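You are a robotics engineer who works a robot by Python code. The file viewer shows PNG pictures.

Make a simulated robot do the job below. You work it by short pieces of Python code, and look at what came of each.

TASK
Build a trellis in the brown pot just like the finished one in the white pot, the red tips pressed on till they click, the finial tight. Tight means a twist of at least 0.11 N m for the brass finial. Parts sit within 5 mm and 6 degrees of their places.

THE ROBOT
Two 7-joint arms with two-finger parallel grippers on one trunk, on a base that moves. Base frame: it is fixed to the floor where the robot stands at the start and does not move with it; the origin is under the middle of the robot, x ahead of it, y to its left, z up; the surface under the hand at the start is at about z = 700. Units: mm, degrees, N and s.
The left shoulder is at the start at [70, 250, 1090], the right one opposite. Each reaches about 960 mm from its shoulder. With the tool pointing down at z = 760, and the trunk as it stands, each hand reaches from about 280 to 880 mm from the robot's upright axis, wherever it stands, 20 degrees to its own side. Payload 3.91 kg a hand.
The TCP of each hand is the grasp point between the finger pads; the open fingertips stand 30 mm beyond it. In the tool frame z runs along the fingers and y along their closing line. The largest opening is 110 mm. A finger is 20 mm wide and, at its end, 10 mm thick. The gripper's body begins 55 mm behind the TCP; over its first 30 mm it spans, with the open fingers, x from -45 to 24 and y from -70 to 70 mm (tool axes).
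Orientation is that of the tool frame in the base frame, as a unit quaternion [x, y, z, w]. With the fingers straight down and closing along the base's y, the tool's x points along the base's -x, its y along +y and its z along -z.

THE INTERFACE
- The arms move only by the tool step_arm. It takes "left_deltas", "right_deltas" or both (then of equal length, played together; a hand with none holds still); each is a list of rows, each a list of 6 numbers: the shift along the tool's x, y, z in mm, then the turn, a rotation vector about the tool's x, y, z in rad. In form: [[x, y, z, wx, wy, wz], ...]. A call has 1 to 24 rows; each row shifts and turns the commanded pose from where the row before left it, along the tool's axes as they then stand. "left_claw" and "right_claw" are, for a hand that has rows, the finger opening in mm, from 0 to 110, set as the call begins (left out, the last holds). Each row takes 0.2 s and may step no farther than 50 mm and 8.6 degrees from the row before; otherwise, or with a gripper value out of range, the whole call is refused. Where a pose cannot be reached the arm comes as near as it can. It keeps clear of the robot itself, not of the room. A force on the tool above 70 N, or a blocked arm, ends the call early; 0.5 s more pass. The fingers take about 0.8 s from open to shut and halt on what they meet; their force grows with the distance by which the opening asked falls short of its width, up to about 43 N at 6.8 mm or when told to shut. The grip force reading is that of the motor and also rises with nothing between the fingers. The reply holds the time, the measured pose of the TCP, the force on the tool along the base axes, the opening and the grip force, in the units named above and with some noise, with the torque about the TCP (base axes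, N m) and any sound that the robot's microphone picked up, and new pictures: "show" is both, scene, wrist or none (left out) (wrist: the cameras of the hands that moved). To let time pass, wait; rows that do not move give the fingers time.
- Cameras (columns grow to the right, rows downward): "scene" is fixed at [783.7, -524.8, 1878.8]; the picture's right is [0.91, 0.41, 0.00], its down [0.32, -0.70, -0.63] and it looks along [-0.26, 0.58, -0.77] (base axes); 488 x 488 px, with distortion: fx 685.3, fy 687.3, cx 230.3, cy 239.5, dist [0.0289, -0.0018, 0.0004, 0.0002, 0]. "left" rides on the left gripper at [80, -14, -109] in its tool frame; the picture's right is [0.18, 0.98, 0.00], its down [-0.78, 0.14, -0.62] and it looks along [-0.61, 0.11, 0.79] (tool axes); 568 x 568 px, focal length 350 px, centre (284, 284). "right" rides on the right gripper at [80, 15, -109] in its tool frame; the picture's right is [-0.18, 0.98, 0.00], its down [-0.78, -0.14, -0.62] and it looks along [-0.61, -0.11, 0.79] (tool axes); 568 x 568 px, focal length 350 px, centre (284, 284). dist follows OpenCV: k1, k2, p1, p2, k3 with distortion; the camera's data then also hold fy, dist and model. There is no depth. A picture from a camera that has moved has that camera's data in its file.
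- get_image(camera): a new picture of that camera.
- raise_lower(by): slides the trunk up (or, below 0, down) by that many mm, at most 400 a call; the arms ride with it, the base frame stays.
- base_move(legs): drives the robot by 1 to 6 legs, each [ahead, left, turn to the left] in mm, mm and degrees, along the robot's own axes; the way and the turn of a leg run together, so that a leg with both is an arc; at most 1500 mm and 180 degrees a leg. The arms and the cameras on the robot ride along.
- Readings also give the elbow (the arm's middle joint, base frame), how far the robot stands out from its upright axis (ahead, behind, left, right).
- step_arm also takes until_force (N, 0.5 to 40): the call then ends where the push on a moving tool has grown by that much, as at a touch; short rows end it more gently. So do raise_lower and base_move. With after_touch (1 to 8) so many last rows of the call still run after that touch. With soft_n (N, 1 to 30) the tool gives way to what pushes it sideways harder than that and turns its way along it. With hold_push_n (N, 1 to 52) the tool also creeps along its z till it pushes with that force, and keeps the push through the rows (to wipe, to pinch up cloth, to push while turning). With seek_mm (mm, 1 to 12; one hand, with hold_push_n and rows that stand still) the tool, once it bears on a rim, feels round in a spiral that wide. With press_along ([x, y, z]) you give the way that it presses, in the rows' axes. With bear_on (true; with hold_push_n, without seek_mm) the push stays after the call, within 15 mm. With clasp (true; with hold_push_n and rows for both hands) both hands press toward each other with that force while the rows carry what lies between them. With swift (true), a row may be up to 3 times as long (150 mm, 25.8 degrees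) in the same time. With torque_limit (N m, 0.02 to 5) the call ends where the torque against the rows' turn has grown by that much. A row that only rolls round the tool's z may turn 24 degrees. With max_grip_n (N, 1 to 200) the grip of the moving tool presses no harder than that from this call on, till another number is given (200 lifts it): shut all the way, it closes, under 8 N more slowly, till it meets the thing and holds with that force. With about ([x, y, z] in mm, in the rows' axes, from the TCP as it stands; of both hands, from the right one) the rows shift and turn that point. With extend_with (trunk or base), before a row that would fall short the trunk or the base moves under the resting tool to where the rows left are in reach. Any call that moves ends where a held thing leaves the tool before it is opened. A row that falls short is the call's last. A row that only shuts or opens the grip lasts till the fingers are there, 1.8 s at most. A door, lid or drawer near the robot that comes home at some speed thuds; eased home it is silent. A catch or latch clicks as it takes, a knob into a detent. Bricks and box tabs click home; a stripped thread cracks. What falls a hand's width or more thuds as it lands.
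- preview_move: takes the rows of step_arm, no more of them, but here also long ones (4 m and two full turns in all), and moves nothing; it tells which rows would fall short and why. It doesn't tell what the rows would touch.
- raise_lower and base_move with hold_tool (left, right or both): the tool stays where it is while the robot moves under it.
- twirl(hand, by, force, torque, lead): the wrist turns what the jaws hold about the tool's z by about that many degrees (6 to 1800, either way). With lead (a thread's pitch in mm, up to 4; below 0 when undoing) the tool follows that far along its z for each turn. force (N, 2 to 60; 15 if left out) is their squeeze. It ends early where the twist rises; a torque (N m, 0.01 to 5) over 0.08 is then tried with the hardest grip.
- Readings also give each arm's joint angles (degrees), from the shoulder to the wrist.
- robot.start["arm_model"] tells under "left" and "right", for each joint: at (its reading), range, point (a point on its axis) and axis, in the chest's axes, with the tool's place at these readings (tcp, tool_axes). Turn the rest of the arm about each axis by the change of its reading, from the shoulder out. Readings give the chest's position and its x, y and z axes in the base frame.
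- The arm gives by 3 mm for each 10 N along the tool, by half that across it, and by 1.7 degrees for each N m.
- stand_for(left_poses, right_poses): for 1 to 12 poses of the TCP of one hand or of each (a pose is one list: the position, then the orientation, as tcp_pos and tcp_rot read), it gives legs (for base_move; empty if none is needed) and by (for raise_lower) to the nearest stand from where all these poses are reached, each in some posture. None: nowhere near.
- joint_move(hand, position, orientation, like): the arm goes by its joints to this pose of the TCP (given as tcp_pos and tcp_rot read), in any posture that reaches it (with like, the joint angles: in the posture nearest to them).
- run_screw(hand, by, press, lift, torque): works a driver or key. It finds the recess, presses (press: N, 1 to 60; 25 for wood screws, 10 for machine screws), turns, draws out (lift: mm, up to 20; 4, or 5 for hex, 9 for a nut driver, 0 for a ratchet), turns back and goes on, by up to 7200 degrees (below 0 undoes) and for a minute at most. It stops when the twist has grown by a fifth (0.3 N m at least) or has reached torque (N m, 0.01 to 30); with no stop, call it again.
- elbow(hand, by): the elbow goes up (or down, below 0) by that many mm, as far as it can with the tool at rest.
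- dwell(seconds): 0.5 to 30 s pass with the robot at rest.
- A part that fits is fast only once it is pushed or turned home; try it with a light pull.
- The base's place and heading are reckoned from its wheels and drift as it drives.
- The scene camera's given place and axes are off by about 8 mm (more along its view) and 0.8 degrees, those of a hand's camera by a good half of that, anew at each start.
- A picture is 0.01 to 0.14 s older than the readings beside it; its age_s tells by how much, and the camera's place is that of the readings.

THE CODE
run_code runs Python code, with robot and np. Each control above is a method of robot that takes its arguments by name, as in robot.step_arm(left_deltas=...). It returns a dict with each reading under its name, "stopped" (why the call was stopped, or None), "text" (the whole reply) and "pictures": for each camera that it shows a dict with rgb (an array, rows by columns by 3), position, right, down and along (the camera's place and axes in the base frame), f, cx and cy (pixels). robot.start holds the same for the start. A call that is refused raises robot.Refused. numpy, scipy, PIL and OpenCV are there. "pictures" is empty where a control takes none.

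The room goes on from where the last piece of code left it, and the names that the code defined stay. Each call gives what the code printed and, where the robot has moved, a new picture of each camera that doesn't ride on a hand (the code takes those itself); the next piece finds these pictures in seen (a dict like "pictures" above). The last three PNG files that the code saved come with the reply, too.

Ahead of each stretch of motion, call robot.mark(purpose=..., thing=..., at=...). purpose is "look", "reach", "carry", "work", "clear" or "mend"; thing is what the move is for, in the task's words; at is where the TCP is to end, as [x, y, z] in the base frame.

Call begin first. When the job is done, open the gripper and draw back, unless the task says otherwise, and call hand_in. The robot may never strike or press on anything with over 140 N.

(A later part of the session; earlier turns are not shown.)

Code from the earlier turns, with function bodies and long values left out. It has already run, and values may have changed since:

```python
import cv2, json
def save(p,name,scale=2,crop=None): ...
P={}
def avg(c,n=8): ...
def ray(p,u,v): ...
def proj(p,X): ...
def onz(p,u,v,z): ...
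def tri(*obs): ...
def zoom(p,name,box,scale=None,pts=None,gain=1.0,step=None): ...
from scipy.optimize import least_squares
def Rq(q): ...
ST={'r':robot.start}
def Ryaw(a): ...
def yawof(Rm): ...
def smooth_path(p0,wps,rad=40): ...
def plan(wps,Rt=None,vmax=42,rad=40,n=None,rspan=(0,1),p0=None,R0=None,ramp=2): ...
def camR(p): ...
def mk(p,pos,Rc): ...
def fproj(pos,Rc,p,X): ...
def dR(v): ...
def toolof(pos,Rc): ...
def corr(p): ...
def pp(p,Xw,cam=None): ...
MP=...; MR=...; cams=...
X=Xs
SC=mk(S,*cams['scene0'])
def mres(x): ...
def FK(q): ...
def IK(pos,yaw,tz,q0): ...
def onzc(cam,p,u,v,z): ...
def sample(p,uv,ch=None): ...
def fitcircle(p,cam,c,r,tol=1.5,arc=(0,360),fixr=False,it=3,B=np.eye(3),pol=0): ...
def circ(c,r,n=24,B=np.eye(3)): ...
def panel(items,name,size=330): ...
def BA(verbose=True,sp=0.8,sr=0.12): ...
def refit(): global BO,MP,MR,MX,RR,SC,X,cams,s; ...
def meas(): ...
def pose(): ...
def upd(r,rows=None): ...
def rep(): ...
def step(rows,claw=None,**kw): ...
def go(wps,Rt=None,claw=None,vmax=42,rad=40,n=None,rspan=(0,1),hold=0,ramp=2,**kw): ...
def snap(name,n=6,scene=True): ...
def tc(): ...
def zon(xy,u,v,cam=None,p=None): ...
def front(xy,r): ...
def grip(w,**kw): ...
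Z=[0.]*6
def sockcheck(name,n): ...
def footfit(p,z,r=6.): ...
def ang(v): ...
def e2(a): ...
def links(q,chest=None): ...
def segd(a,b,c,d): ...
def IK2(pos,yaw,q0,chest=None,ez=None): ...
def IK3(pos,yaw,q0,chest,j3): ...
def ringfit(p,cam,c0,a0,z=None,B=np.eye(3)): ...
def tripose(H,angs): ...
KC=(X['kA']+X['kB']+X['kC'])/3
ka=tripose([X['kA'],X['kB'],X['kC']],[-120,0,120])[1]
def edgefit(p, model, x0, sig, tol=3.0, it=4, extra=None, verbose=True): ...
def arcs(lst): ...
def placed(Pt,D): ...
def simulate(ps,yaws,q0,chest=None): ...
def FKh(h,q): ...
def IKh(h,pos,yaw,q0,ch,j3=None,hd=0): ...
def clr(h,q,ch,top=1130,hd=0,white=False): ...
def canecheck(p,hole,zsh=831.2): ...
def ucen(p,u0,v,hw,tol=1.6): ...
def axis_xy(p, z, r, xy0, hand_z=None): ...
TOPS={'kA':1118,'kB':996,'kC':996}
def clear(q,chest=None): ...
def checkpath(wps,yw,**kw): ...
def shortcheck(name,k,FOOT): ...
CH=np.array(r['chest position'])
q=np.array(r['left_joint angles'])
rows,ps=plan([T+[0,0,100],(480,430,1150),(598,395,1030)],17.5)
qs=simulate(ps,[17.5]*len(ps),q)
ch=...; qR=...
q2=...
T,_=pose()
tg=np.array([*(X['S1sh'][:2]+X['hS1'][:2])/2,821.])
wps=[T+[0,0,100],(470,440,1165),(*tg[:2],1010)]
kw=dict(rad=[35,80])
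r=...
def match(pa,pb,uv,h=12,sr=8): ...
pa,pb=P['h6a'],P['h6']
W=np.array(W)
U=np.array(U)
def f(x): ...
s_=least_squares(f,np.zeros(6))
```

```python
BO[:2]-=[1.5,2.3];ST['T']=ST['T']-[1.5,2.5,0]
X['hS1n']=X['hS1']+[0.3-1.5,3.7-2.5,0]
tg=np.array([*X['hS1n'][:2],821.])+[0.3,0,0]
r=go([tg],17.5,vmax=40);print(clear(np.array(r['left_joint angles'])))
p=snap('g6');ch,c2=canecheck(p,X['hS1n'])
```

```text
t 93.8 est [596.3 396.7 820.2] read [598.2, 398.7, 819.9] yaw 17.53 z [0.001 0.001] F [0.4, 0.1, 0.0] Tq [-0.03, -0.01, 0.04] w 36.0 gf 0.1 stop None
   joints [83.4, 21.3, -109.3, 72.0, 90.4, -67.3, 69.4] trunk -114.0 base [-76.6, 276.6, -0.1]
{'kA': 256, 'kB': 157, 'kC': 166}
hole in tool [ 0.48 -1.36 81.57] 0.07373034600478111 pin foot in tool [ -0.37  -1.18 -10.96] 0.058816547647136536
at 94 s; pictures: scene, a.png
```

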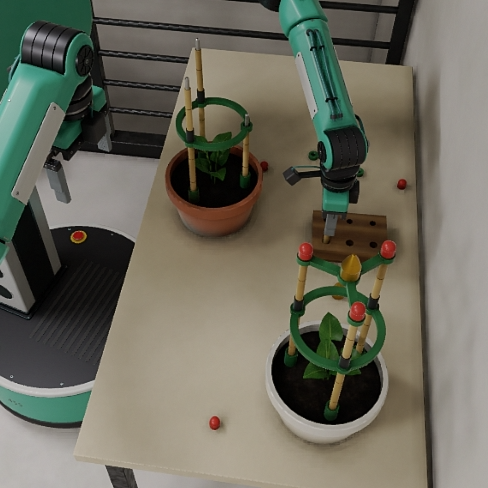

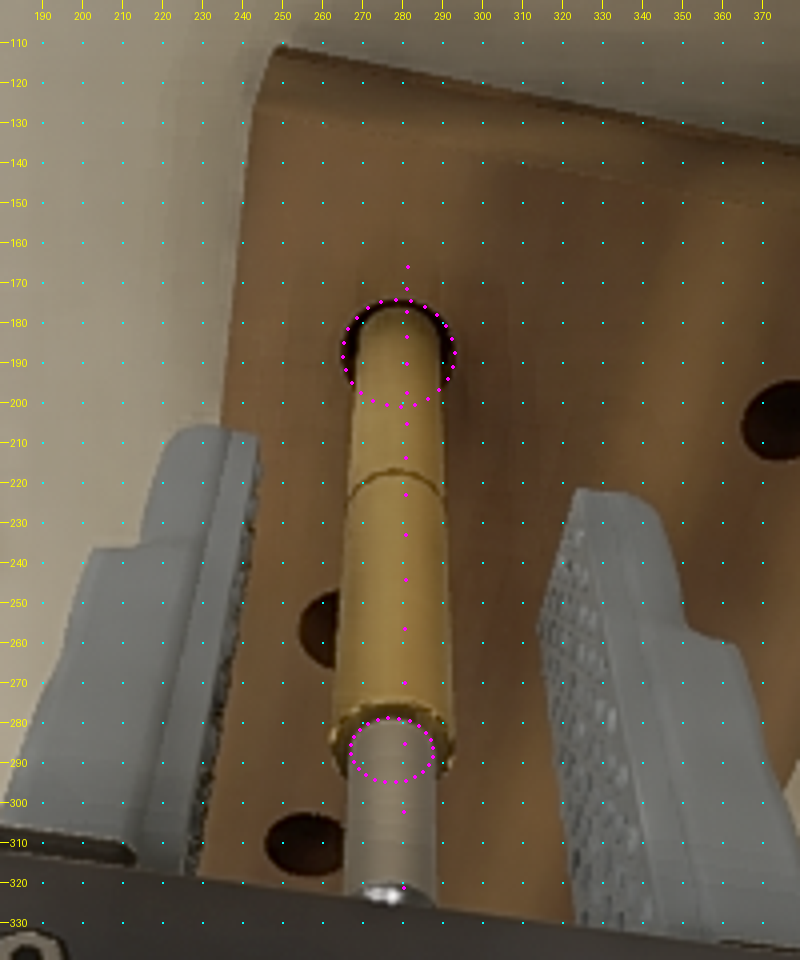

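```python
step([[0,-1.2,0,0,0,0],Z,Z,Z],0)
T,_=pose();FOOT=115.5-(821.7-T[2])
tg=np.array([*X['kB'][:2],996+FOOT+13])
robot.mark(purpose='carry',thing='third short cane',at=[*tg[:2],1081])
r=go([T+[0,0,250],[*tg[:2],1175],tg],17.5,rad=[100,40])
p=snap('pSB')
d=shortcheck('pSB','kB',FOOT)
```

```text
t 94.7 est [596.8 395.9 820.2] read [599.4, 398.5, 820.6] yaw 17.54 z [0.0009 0.0015] F [-0.1, 0.7, -0.2] Tq [0.03, 0.0, 0.03] w 10.8 gf 42.8 stop None
   joints [83.4, 21.1, -109.2, 71.9, 90.5, -67.5, 69.3] trunk -114.0 base [-76.6, 276.6, -0.1]
t 98.0 est [ 394.9  428.6 1123.6] read [396.7, 430.6, 1124.9] yaw 17.51 z [-0.0019 -0.0007] F [0.5, -0.3, -0.8] Tq [-0.02, 0.0, 0.02] w 10.8 gf 42.6 stop None
   joints [112.5, 42.4, -98.0, 118.3, 108.0, -88.6, 92.2] trunk -114.0 base [-76.5, 276.6, -0.1]
  widths 15.3 15.0 xy [396.13 429.69]
  widths 7.8 6.8 xy [395.59 427.75]
by lines: move [ 1.09 -1.69  0.  ] ferrule in tool [ -1.73   0.67 114.01]
boss [  1.33  -0.32 157.32] 0.1
at 98 s; pictures: scene, a.png, b.png
```

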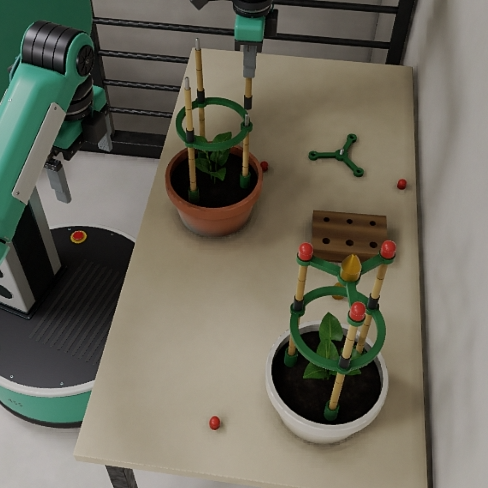

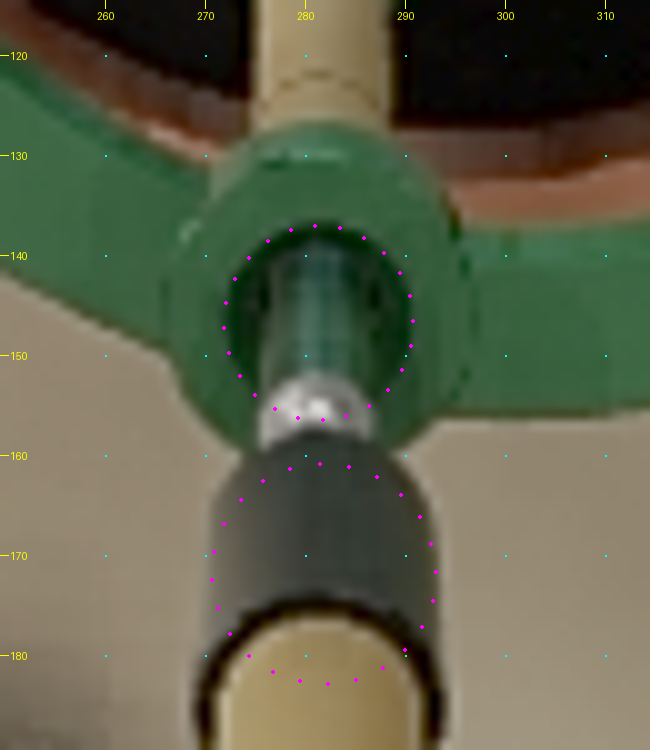

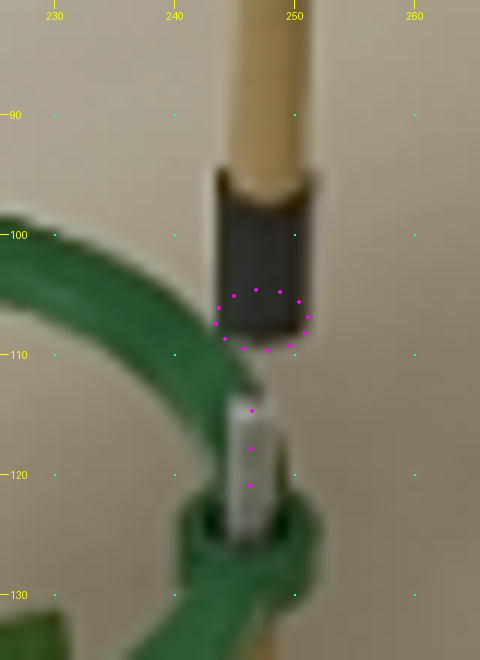

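```python
robot.mark(purpose='work',thing='third short cane onto its pin',at=[*X['kB'][:2],1081])
r=step([[0.9,-0.7,4,0,0,0]]+[[0,0,5,0,0,0]]*7+[[0,0,3,0,0,0]]*5,until_force=10)
T,_=pose();print('foot z',T[2]-FOOT)
p=snap('iSB');TOPS['kB']=1118
zoom(p,'a.png',(220,110,340,260),6,gain=1.6)
zoom(P['s_iSB'],'b.png',(165,25,275,160),8,gain=1.4)
SPC=(X['spA']+X['spB']+X['spC'])/3;print(SPC,[ang(X[k]-SPC) for k in('spA','spB','spC')],ka)
pa=P['h6a']
c,r_,e=fitcircle(pa,pa['cam'],SPC+[-1,1.5,0],15,tol=2);print('hub',c,r_,e)
zoom(pa,'c.png',(440,100,568,230),8,pts=pp(pa,circ(c,r_),pa['cam']),gain=1.5)
```

```text
t 101.0 est [ 394.6  428.6 1080.2] read [397.3, 430.7, 1080.3] yaw 17.58 z [-0.0022 -0.0024] F [-0.3, 0.0, 3.3] Tq [0.04, -0.03, 0.02] w 10.8 gf 42.5 stop stopped in row 13 (left hand): the force on the tool changed by as much as was asked; the commanded pose now lies on the row's line, as far along as the tool got
   joints [108.2, 42.6, -99.9, 120.1, 102.8, -85.4, 93.4] trunk -113.0 base [-76.6, 276.6, -0.1]
   | stopped in row 13 (left hand): the force on the tool changed by as much as was asked; the commanded pose now lies on the row's line, as far along as the tool got
foot z 966.2164373381156
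[538.35739903 692.5821966  708.17223528] [np.float64(-154.90550959031265), np.float64(85.28662870216596), np.float64(-34.83904270989173)] 15.74167391746542
hub [537.91528334 694.7394633  708.17223528] 16.10912856014802 0.24192562826588282
at 101 s; pictures: scene, a.png, b.png, c.png
```

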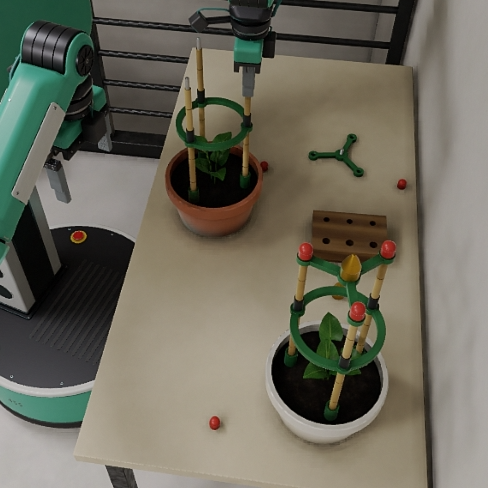

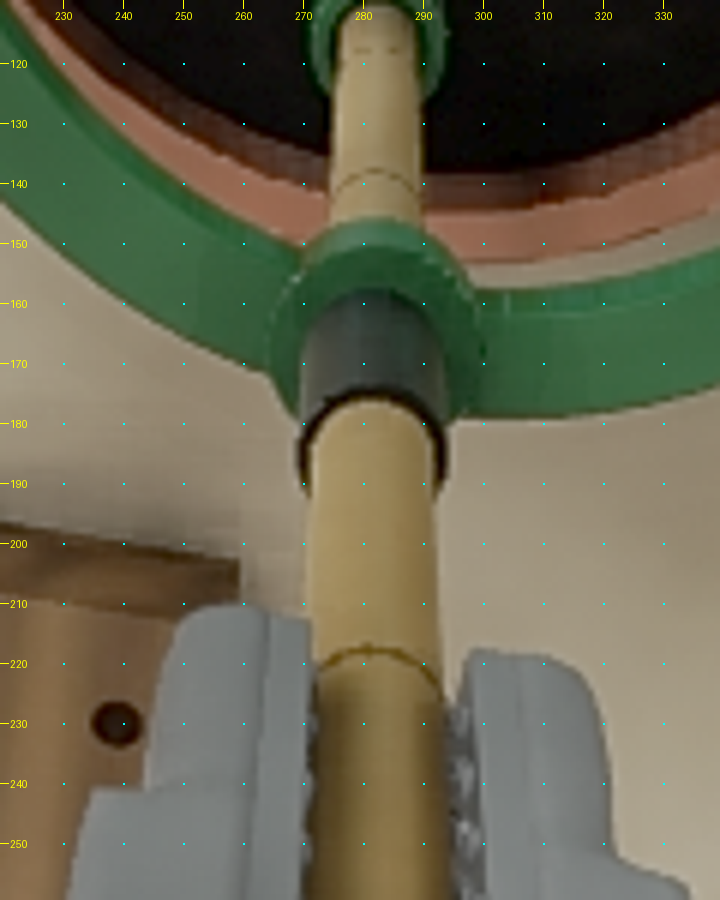

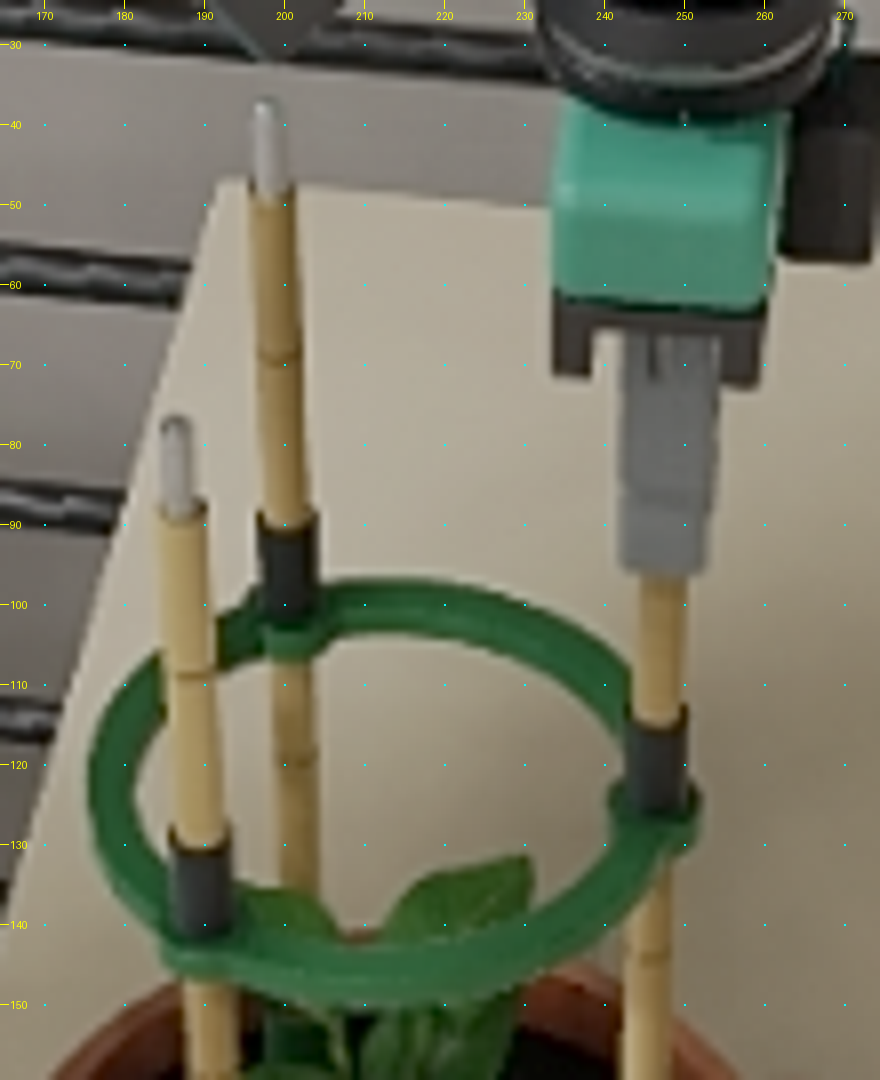

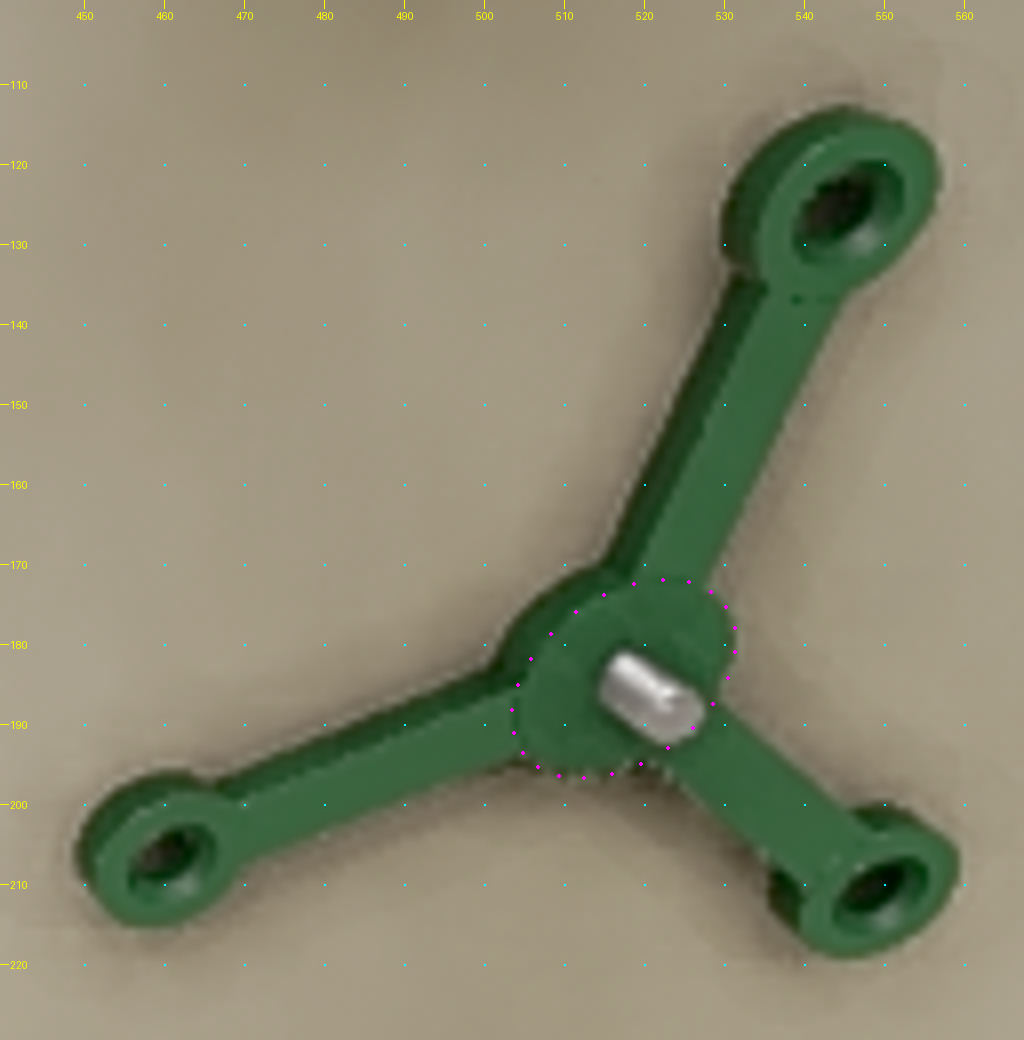

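```python
sa=-34.85;T,_=pose()
tg=SPC+36*e2(sa);tg[2]=731.4
wps=[T+[0,0,100],(500,580,1130),tg+[0,0,130],tg];kw=dict(rad=[35,90,70],rspan=(0.12,0.8))
if checkpath(wps,sa,**kw)>110:
    robot.mark(purpose='clear',thing='third short cane',at=list(T+[0,0,80]))
    grip(36)
    robot.mark(purpose='reach',thing='three-arm cap',at=list(tg))
    r=go(wps,sa,ramp=3,**kw);print(clear(np.array(r['left_joint angles'])))
    p=snap('gS')
    def armedges(a):
        d=e2(a);n_=e2(a+90);rs=np.linspace(22,52,8);return np.vstack([np.outer(rs,d)+s_*6*n_ for s_ in(1,-1)]),np.vstack([np.tile(s_*n_,(8,1)) for s_ in(1,-1)])
    A1=arcs([(68*e2(a)[:2],rr,-180,180,20,0) for a in(60,-60) for rr in(12,7.2)]+[((0,0),16,-30,30,8,0),((0,0),16,90,150,6,0),((0,0),16,-150,-90,6,0)])
    SPP=np.vstack([A1[0],armedges(60)[0],armedges(-60)[0]]);SPD=np.vstack([A1[1],armedges(60)[1],armedges(-60)[1]])
    x,uv=edgefit(p,placed(SPP,SPD),np.array([36,0,23.2,0,0,0.]),np.array([3,3,2,1,1,2]),tol=8,it=7)
    zoom(p,'a.png',(60,0,568,340),2,pts=uv,gain=1.3)
    zoom(P['s_gS'],'b.png',(165,25,275,160),8,gain=1.4)
```

```text
19 rows; every row is in reach min clearance {'kA': 193, 'kB': 152, 'kC': 188} end [  74.   45. -107.   69.   89.  -59.   -9.]
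t 101.7 est [ 394.4  428.7 1079.6] read [395.9, 430.9, 1078.3] yaw 17.56 z [-0.0025 -0.002 ] F [1.3, -0.7, 0.3] Tq [-0.01, -0.01, 0.03] w 35.7 gf 0.0 stop None
   joints [108.1, 42.5, -100.0, 120.2, 102.7, -85.4, 93.6] trunk -113.0 base [-76.6, 276.6, -0.1]
t 106.7 est [567.8 671.7 730.7] read [570.2, 672.7, 730.6] yaw -34.87 z [-0.0005 -0.002 ] F [0.4, 0.4, 0.9] Tq [0.01, 0.01, 0.02] w 35.7 gf 0.0 stop None
   joints [73.6, 44.8, -107.2, 69.1, 88.9, -58.9, -8.6] trunk -113.0 base [-76.6, 276.6, -0.1]
{'kA': 358, 'kB': 296, 'kC': 253}
fit [37.14  0.7  22.7  -0.41  1.01 -0.23] n 118 med px 0.25753669782189864
at 107 s; pictures: scene, a.png, b.png
```

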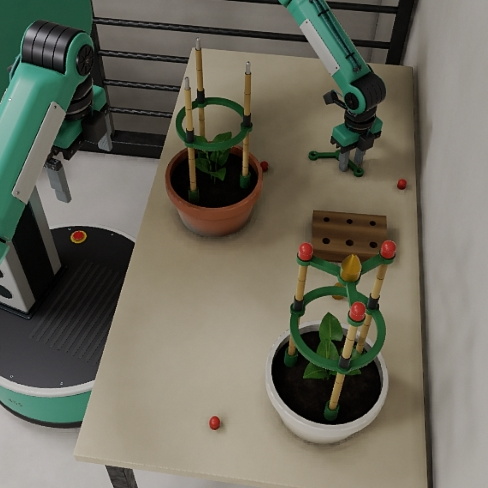

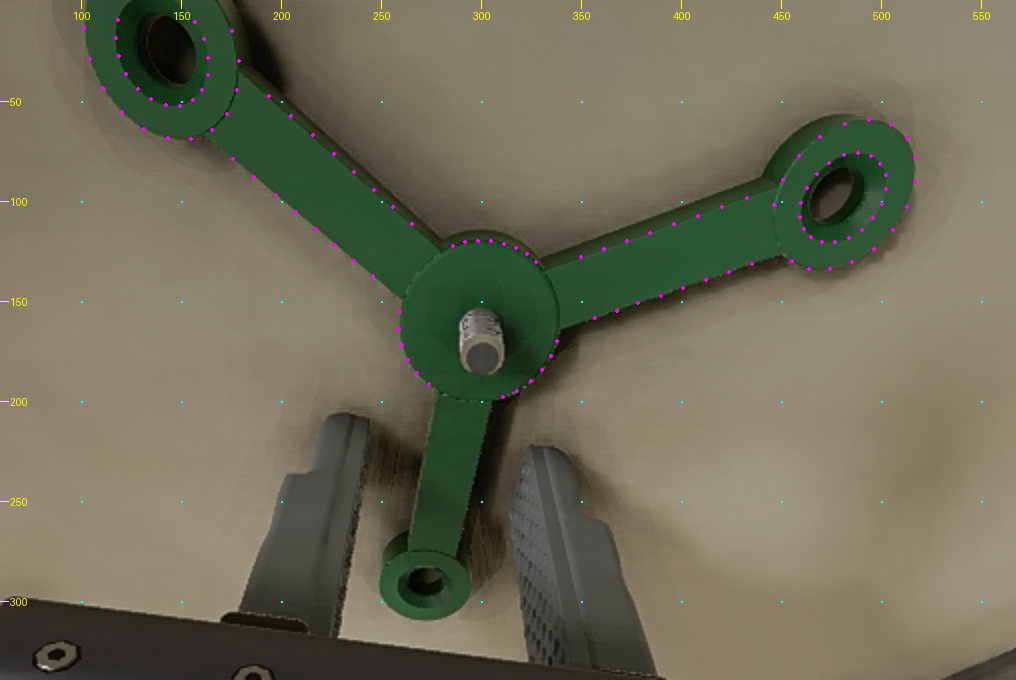

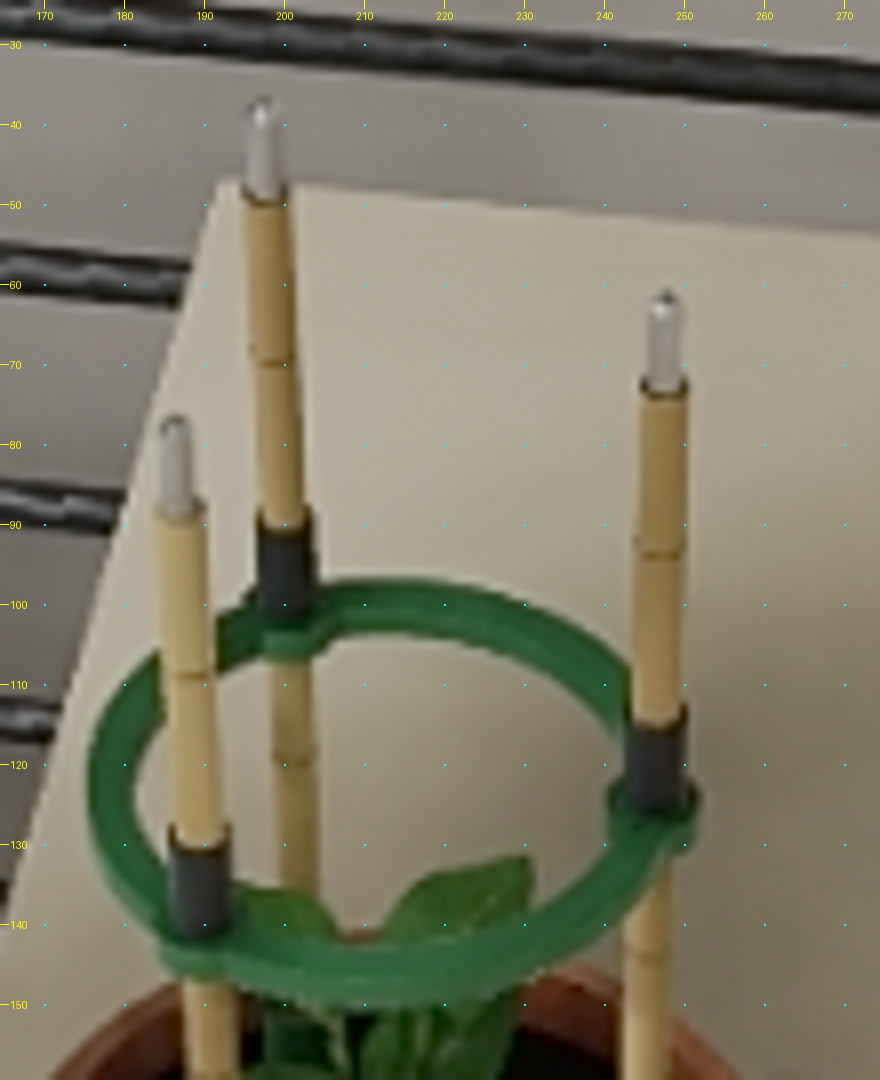

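```python
step([[0,0.7,0,0,0,0],Z,Z,Z],0)
p=snap('gS2',scene=False)
xs,uv=edgefit(p,placed(SPP,SPD),x,np.array([3,3,2,1,1,2]),tol=6,it=6)
T,_=pose();yw=ka+xs[5];tg=KC-Ryaw(yw)@np.array([xs[0],xs[1],0]);tg[2]=1197
wps=[T+[0,0,200],(530,600,1190),(*tg[:2],1215),tg];kw=dict(rad=[100,90,25],rspan=(0.1,0.8))
if 8<ST['r']['left_grip_width']<14 and checkpath(wps,yw,**kw)>110:
    robot.mark(purpose='carry',thing='three-arm cap',at=[*tg[:2],1123])
    r=go(wps,yw,**kw)
    p=snap('pS')
    xs,uv=edgefit(p,placed(SPP,SPD),xs,np.array([3,3,2,1,1,2]),tol=6,it=6)
    H=placed(np.array([68*e2(a) for a in(-60,180,60)]),np.zeros((3,3)))(xs)[0];Hw=p['eT']+H@p['eR'].T;print(Hw.round(1))
    PIN=np.array([[*X[k][:2],1113.] for k in('kA','kB','kC')]);print('pins pred',proj(SC,PIN).round(1),pp(p,PIN,p['cam']).round(1))
    zoom(p,'a.png',(60,0,568,340),2,pts=np.r_[uv,pp(p,PIN,p['cam'])],gain=1.3)
    panel([(p,u,25,pp(p,PIN,p['cam'])) for u in pp(p,PIN,p['cam'])]+[(P['s_pS'],u+[0,-10],22,proj(SC,np.r_[PIN,Hw])) for u in proj(SC,PIN)],'b.png',400)
```

```text
t 107.9 est [568.3 672.2 730.6] read [570.8, 673.8, 730.3] yaw -34.88 z [-0.0015 -0.0025] F [0.3, -0.8, 0.3] Tq [0.06, -0.05, 0.03] w 10.5 gf 43.0 stop None
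   joints [73.6, 44.7, -107.1, 68.7, 89.1, -59.1, -8.8] trunk -113.0 base [-76.6, 276.6, -0.1]
fit [ 3.727e+01  1.500e-01  2.267e+01 -2.700e-01  1.000e+00 -1.000e-02] n 119 med px 0.28864233831472436
19 rows; every row is in reach min clearance {'kA': 285, 'kB': 270, 'kC': 252} end [120.  41. -94. 118. 117. -93.  93.]
t 112.2 est [ 364.6  419.7 1196.6] read [367.0, 422.0, 1197.1] yaw 15.79 z [0.001  0.0011] F [-0.4, -0.2, -0.9] Tq [0.0, -0.02, 0.0] w 10.5 gf 43.0 stop None
   joints [118.3, 41.2, -91.8, 118.6, 116.4, -94.5, 94.0] trunk -113.0 base [-76.6, 276.6, -0.1]
fit [37.22  0.11 22.62 -0.18  0.95 -0.  ] n 114 med px 0.28107723527312134
[[ 312.1  343.7 1174.3]
 [ 394.2  428.2 1172.9]
 [ 280.1  457.1 1174.7]]
pins pred [[186.   78.5]
 [247.1  63. ]
 [197.3  39. ]] [[182.5  19. ]
 [273.2 232. ]
 [424.5  73.8]]
at 112 s; pictures: scene, a.png, t.png, b.png
```

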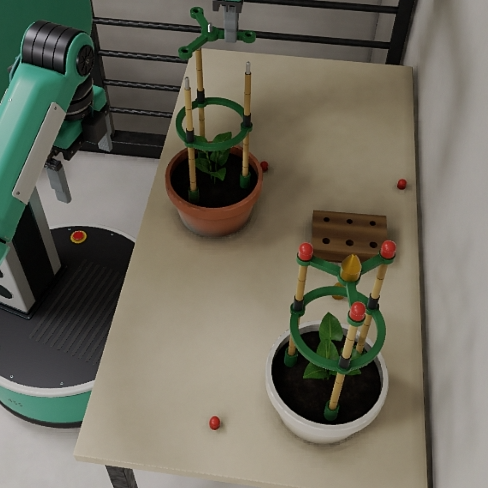

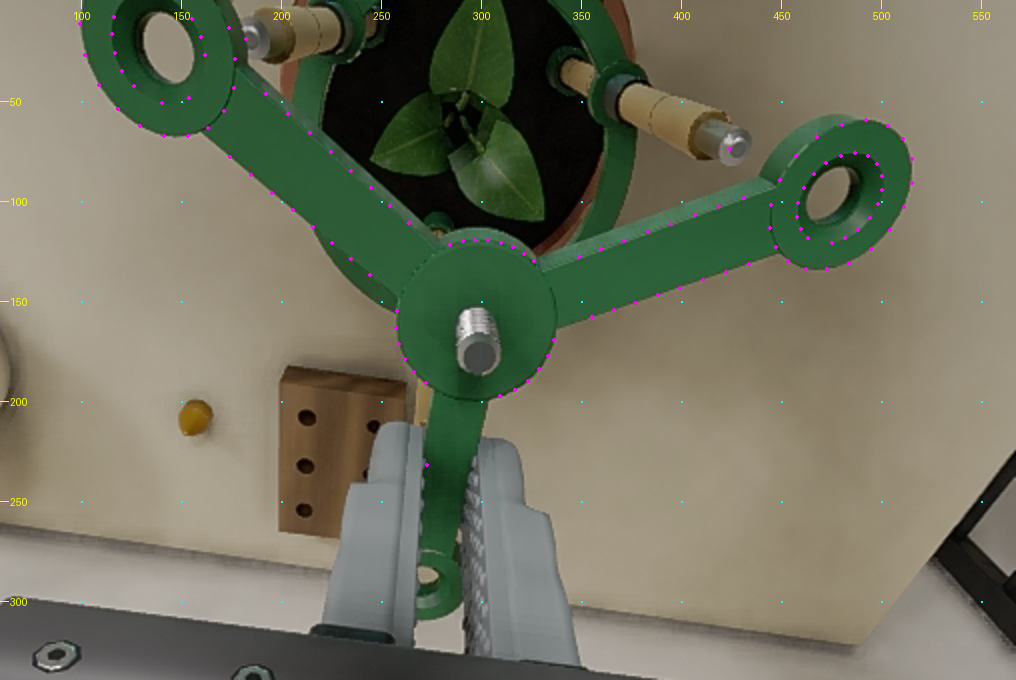

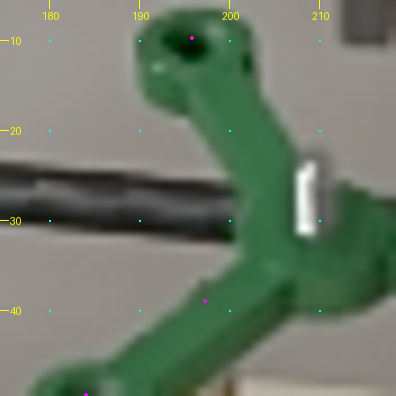

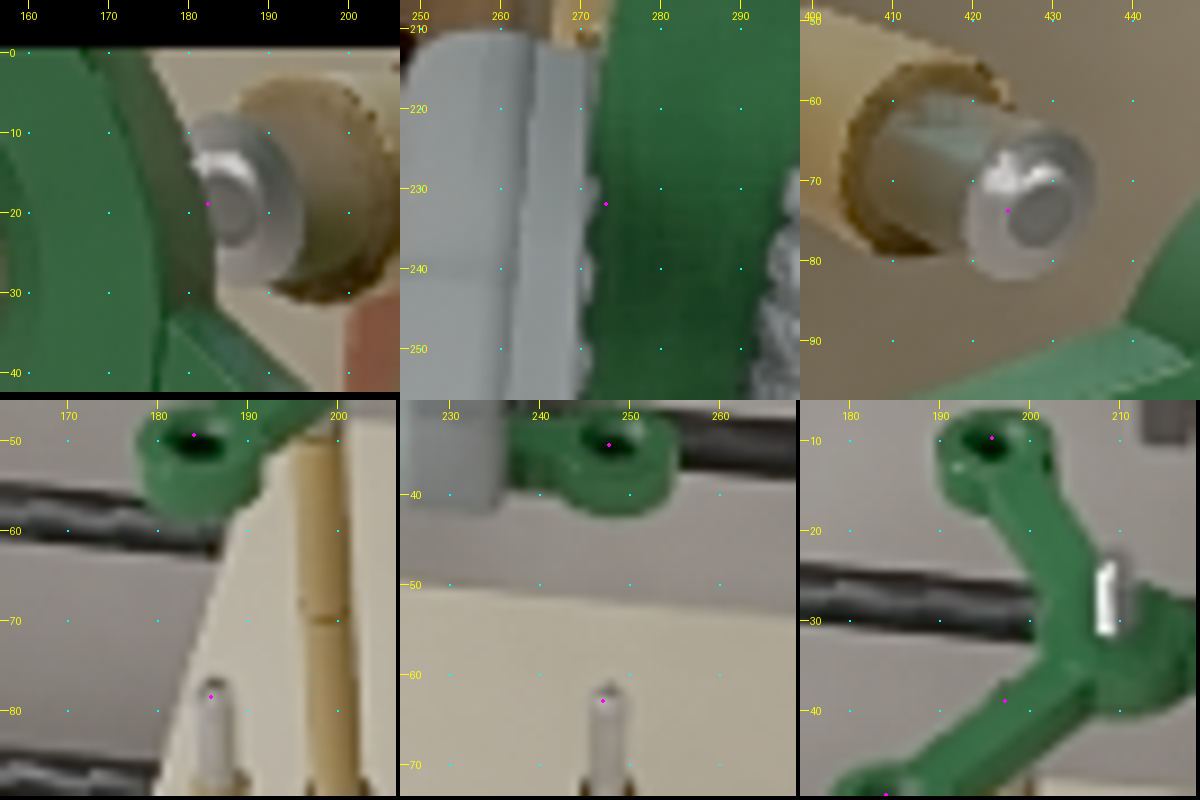

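```python
p=P['pS'];T,Rt=pose()
for n,uv,h in(('A',(185.3,20),H[0]),('C',(428.5,73.7),H[2])):
    for z in(1115,1117):
        w=onzc(p['cam'],p,*uv,z);print(n,z,w.round(1),(Rt.T@(w-T)-h).round(2))
sg=mk(P['s_gS'],*cams['scene0'])
print(tri((mk(p,*p['cam']),185.3,20),(SC,186.3,76.9)),tri((mk(p,*p['cam']),428.5,73.7),(SC,197.3,37.3)))
for n,uv in(('A',(186.3,76.9)),('B',(247.7,61.4)),('C',(197.3,37.3))): print(n,(onz(SC,*uv,1116.5)-X['k'+n]).round(1))
for n,uv in(('A',(184.2,50.3)),('B',(247.7,34.7)),('C',(195.5,10.4))): print('eye',n,(onz(SC,*uv,1174)-X['k'+n]).round(1))
```

```text
A 1115 [ 311.7  345.6 1115. ] [-1.000e-02  1.840e+00  5.928e+01]
A 1117 [ 311.5  345.9 1117. ] [ 0.12  2.26 57.28]
C 1115 [ 279.4  458.3 1115. ] [ 0.43  1.33 59.73]
C 1117 [ 279.4  457.5 1117. ] [ 0.56  0.57 57.73]
(array([ 311.8,  345.7, 1115.2]), [0.2, 0.2]) (array([ 279.6,  458.2, 1115.9]), [0.3, 0.3])
A [  0.7   0.3 288.2]
B [  1.    0.4 288.3]
C [  0.    0.3 288.2]
eye A [  1.2  -2.1 345.7]
eye B [  0.9  -2.  345.8]
eye C [-2.000e-01 -1.400e+00  3.457e+02]
at 112 s; pictures: none, as the robot has not moved
```

```python
robot.mark(purpose='carry',thing='three-arm cap onto the pins',at=[365,421,1123])
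r=step([[0.1,0.8,10,0,0,0],[0.1,0.7,10,0,0,0]]+[[0,0,10,0,0,0]]*2+[[0,0,5,0,0,0]]*6+[[0,0,3,0,0,0]]*4,until_force=3)
p=snap('iS')
x,uv=edgefit(p,placed(SPP,SPD),xs,np.array([3,3,2,2,2,2]),tol=6,it=5)
zoom(p,'a.png',(60,0,568,340),2,gain=1.3)
zoom(P['s_iS'],'b.png',(165,20,275,155),8,gain=1.4)
```

```text
t 116.1 est [ 364.4  419.4 1123.1] read [366.5, 421.1, 1123.4] yaw 15.81 z [0.002  0.0023] F [-0.4, 0.6, 0.5] Tq [-0.02, -0.03, -0.02] w 10.5 gf 43.2 stop stopped in row 13 (left hand): the force on the tool changed by as much as was asked; the commanded pose now lies on the row's line, as far along as the tool got
   joints [112.4, 42.3, -96.3, 123.2, 108.2, -88.5, 95.7] trunk -113.0 base [-76.6, 276.6, -0.1]
   | stopped in row 13 (left hand): the force on the tool changed by as much as was asked; the commanded pose now lies on the row's line, as far along as the tool got
fit [37.29  0.2  22.52  0.43  1.24  0.04] n 119 med px 0.3098270525698479
at 116 s; pictures: scene, a.png, b.png
```

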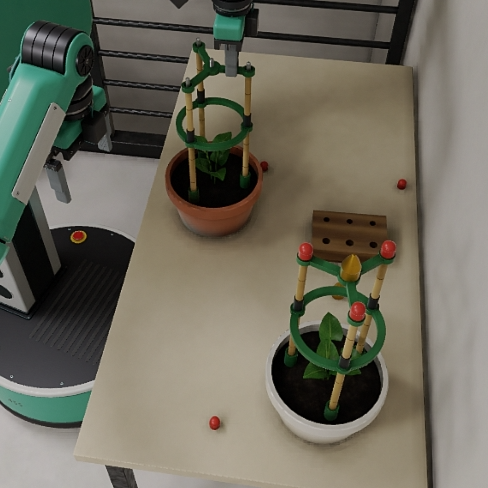

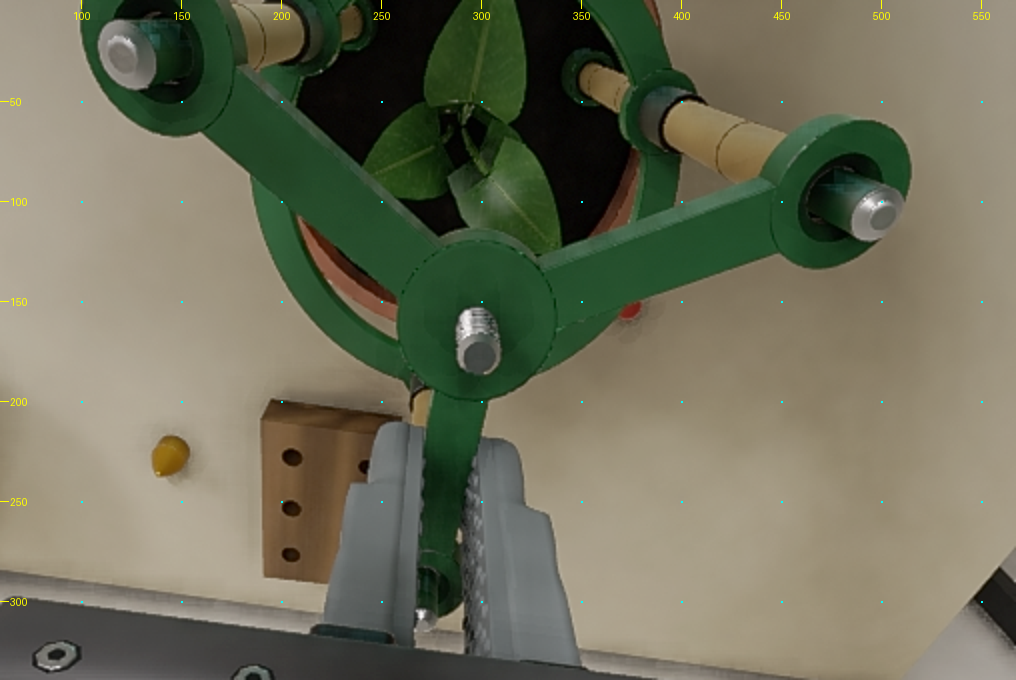

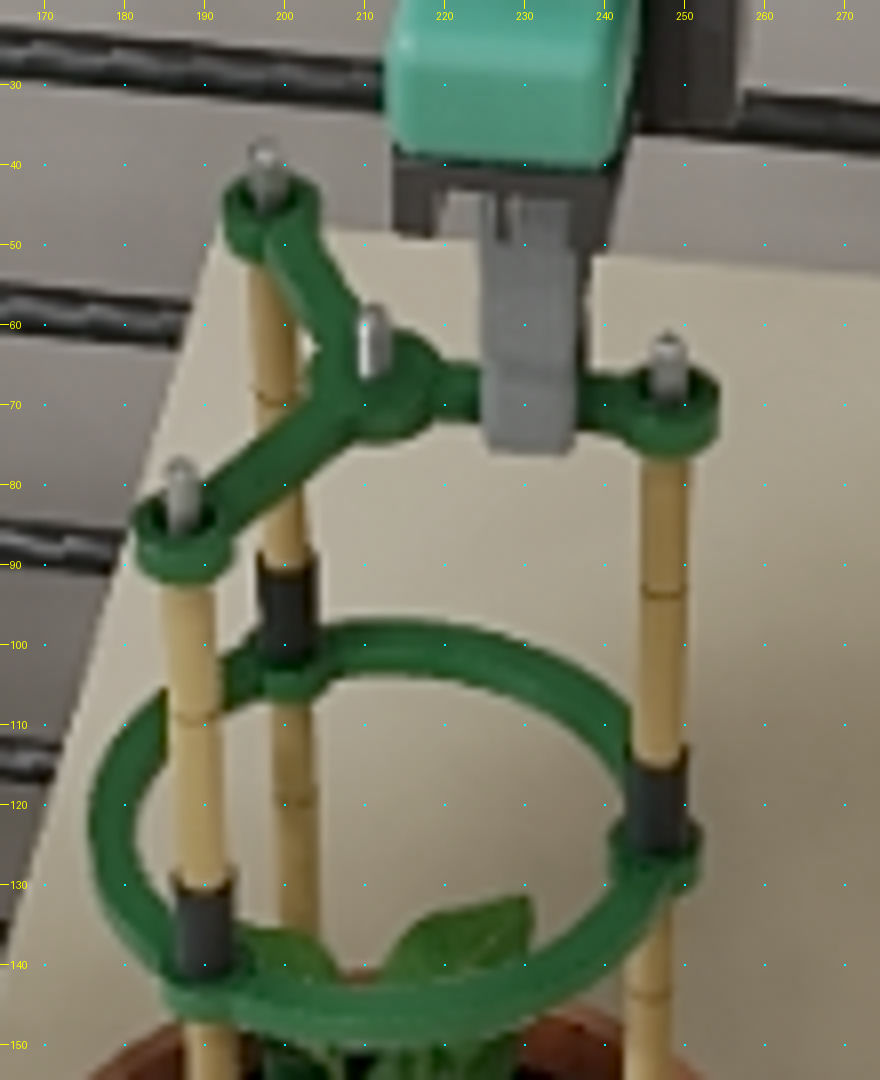

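```python
p=P['hC'];cam=cams['hC']
for z in(815,820,825,830):
    c,r_,e=fitcircle(p,cam,[*KC[:2],z],104,tol=5,it=5,arc=(-110,110));print(z,(c-KC).round(1),round(r_,1),round(e,2),'scene',np.linalg.norm(onz(SC,262.3,178,z)[:2]-KC[:2]).round(1),np.linalg.norm(onz(SC,213,140.5,z)[:2]-KC[:2]).round(1))
def redblob(p,uv,h=25):
    u,v=int(uv[0]),int(uv[1]);x0,y0=max(0,u-h),max(0,v-h);a=p['rgb'][y0:v+h,x0:u+h].astype(float)
    a=cv2.resize(a,None,fx=4,fy=4,interpolation=cv2.INTER_CUBIC);m=((a[...,0]-a[...,1])/(a[...,0]+a[...,1]+5)>0.27).astype(np.uint8)
    cs,_=cv2.findContours(m,cv2.RETR_EXTERNAL,cv2.CHAIN_APPROX_NONE);c=max(cs,key=cv2.contourArea)
    return (cv2.convexHull(c)[:,0]+.5)/4-.5+[x0,y0]
def tipshape(b,r_,h):
    pts=[circ(b,r_,24),circ(np.array(b)+[0,0,h],r_,24)]
    for a in np.radians([15,30,45,60,75,89]): pts.append(circ(np.array(b)+[0,0,h+r_*np.sin(a)],r_*np.cos(a),24))
    return np.vstack(pts)
DIRS=np.array([e2(a)[:2] for a in range(0,360,20)])
def supp(uv): return (uv@DIRS.T).max(0)
obs=[(P[k],cams[k] if k in cams else P[k]['cam']) for k in('hC','u2','iSC','pR','pC')]
sp=[supp(redblob(p,pp(p,[X['tip2']],cam)[0])) for p,cam in obs]
f=lambda x:np.concatenate([supp(pp(p,tipshape([x[0],x[1],699.9],x[2],x[3]),cam)-x[4+2*i:6+2*i])-s_ for i,((p,cam),s_) in enumerate(zip(obs,sp))]+[x[4:]/1.0])
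s_=least_squares(f,np.r_[X['tip2'][:2],9,10,np.zeros(2*len(obs))],loss='soft_l1');print(s_.x.round(2),np.abs(s_.fun).mean())
TR,TH=s_.x[2:4];TIP2=s_.x[:2]
panel([(p,pp(p,[X['tip2']],cam)[0],20,None) for p,cam in obs],'a.png',400)
```

```text
815 [ -0.    0.  -13.3] 105.5 0.13 scene 105.9 106.3
820 [-1.8  0.1 -8.3] 104.0 0.12 scene 106.2 100.9
825 [-3.5  0.2 -3.3] 102.5 0.11 scene 106.7 95.6
830 [-5.3  0.3  1.7] 101.0 0.11 scene 107.4 90.2
[ 3.8168e+02  5.7955e+02  9.8700e+00  1.0610e+01  3.3000e-01 -5.0000e-02
  2.0000e-02 -3.0000e-02 -4.3000e-01 -9.0000e-02  5.4000e-01  4.5000e-01
 -1.8000e-01 -1.0600e+00] 0.20521184578273188
at 116 s; pictures: t.png, a.png
```

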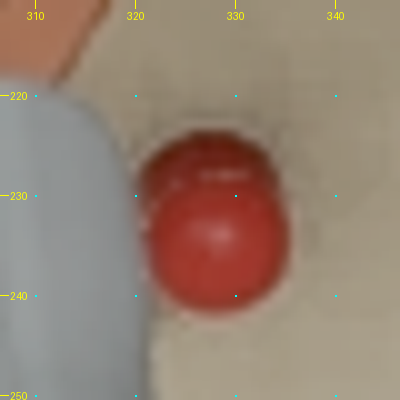

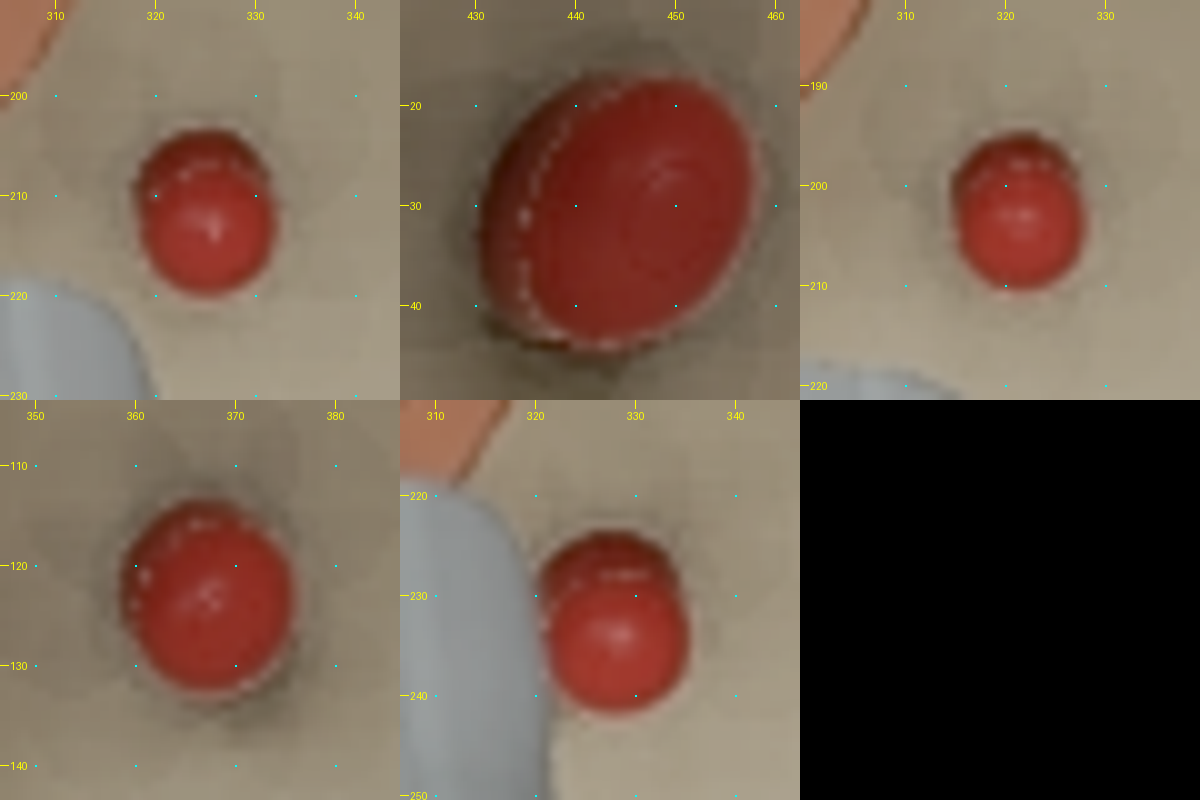

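```python
T,_=pose();yw=ang(KC[:2]-TIP2);print(yw)
tg=np.array([*TIP2,733.5])
wps=[T+[0,0,75],(*(TIP2+[6,18]),1170),(*(TIP2+[3,10]),880),tg+[0,0,60],tg];kw=dict(rad=[30,70,50,30],rspan=(0.08,0.75))
TOPS={k:1120 for k in TOPS}
if checkpath(wps,yw,**kw)>110:
    robot.mark(purpose='clear',thing='three-arm cap',at=list(T+[0,0,60]))
    grip(42)
    robot.mark(purpose='reach',thing='red tip',at=list(tg))
    r=go(wps,yw,ramp=3,**kw);print(clear(np.array(r['left_joint angles'])))
    p=snap('gT2')
    zoom(p,'a.png',(180,150,380,340),5,pts=fproj(MP,MR,p,tipshape([0,0,0],9.5,11)*[1,1,-1]+[0,0,33.6])[::3],gain=1.3)
    zoom(P['s_gT2'],'b.png',(150,10,330,250),4,gain=1.4)
```

```text
-107.29777133783065
25 rows; every row is in reach min clearance {'kA': 214, 'kB': 152, 'kC': 159} end [  73.   55. -114.  108.   66.  -58.  -45.]
t 117.2 est [ 364.4  419.7 1123. ] read [367.0, 423.2, 1123.0] yaw 15.82 z [0.0021 0.0026] F [0.4, -0.6, -0.3] Tq [-0.02, -0.01, 0.01] w 41.7 gf 0.0 stop None
   joints [112.4, 42.4, -96.3, 123.3, 108.2, -88.5, 95.6] trunk -113.0 base [-76.6, 276.6, -0.1]
t 123.0 est [381.6 579.5 754.2] read [383.8, 580.7, 754.3] yaw -107.22 z [-0.      0.0007] F [-0.4, 0.3, 0.3] Tq [0.03, -0.01, 0.02] w 41.7 gf 0.1 stop None
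   joints [71.5, 57.5, -109.0, 110.8, 65.8, -62.3, -46.1] trunk -113.0 base [-76.6, 276.6, -0.1]
t 123.9 est [382.1 579.5 732.7] read [385.3, 580.4, 733.3] yaw -107.19 z [-0.0001  0.001 ] F [0.6, -0.6, -0.1] Tq [0.01, 0.01, 0.03] w 41.7 gf 0.0 stop None
   joints [69.5, 56.2, -109.3, 108.4, 64.6, -60.5, -46.1] trunk -113.0 base [-76.6, 276.6, -0.1]
{'kA': 246, 'kB': 153, 'kC': 160}
at 124 s; pictures: scene, a.png, b.png
```

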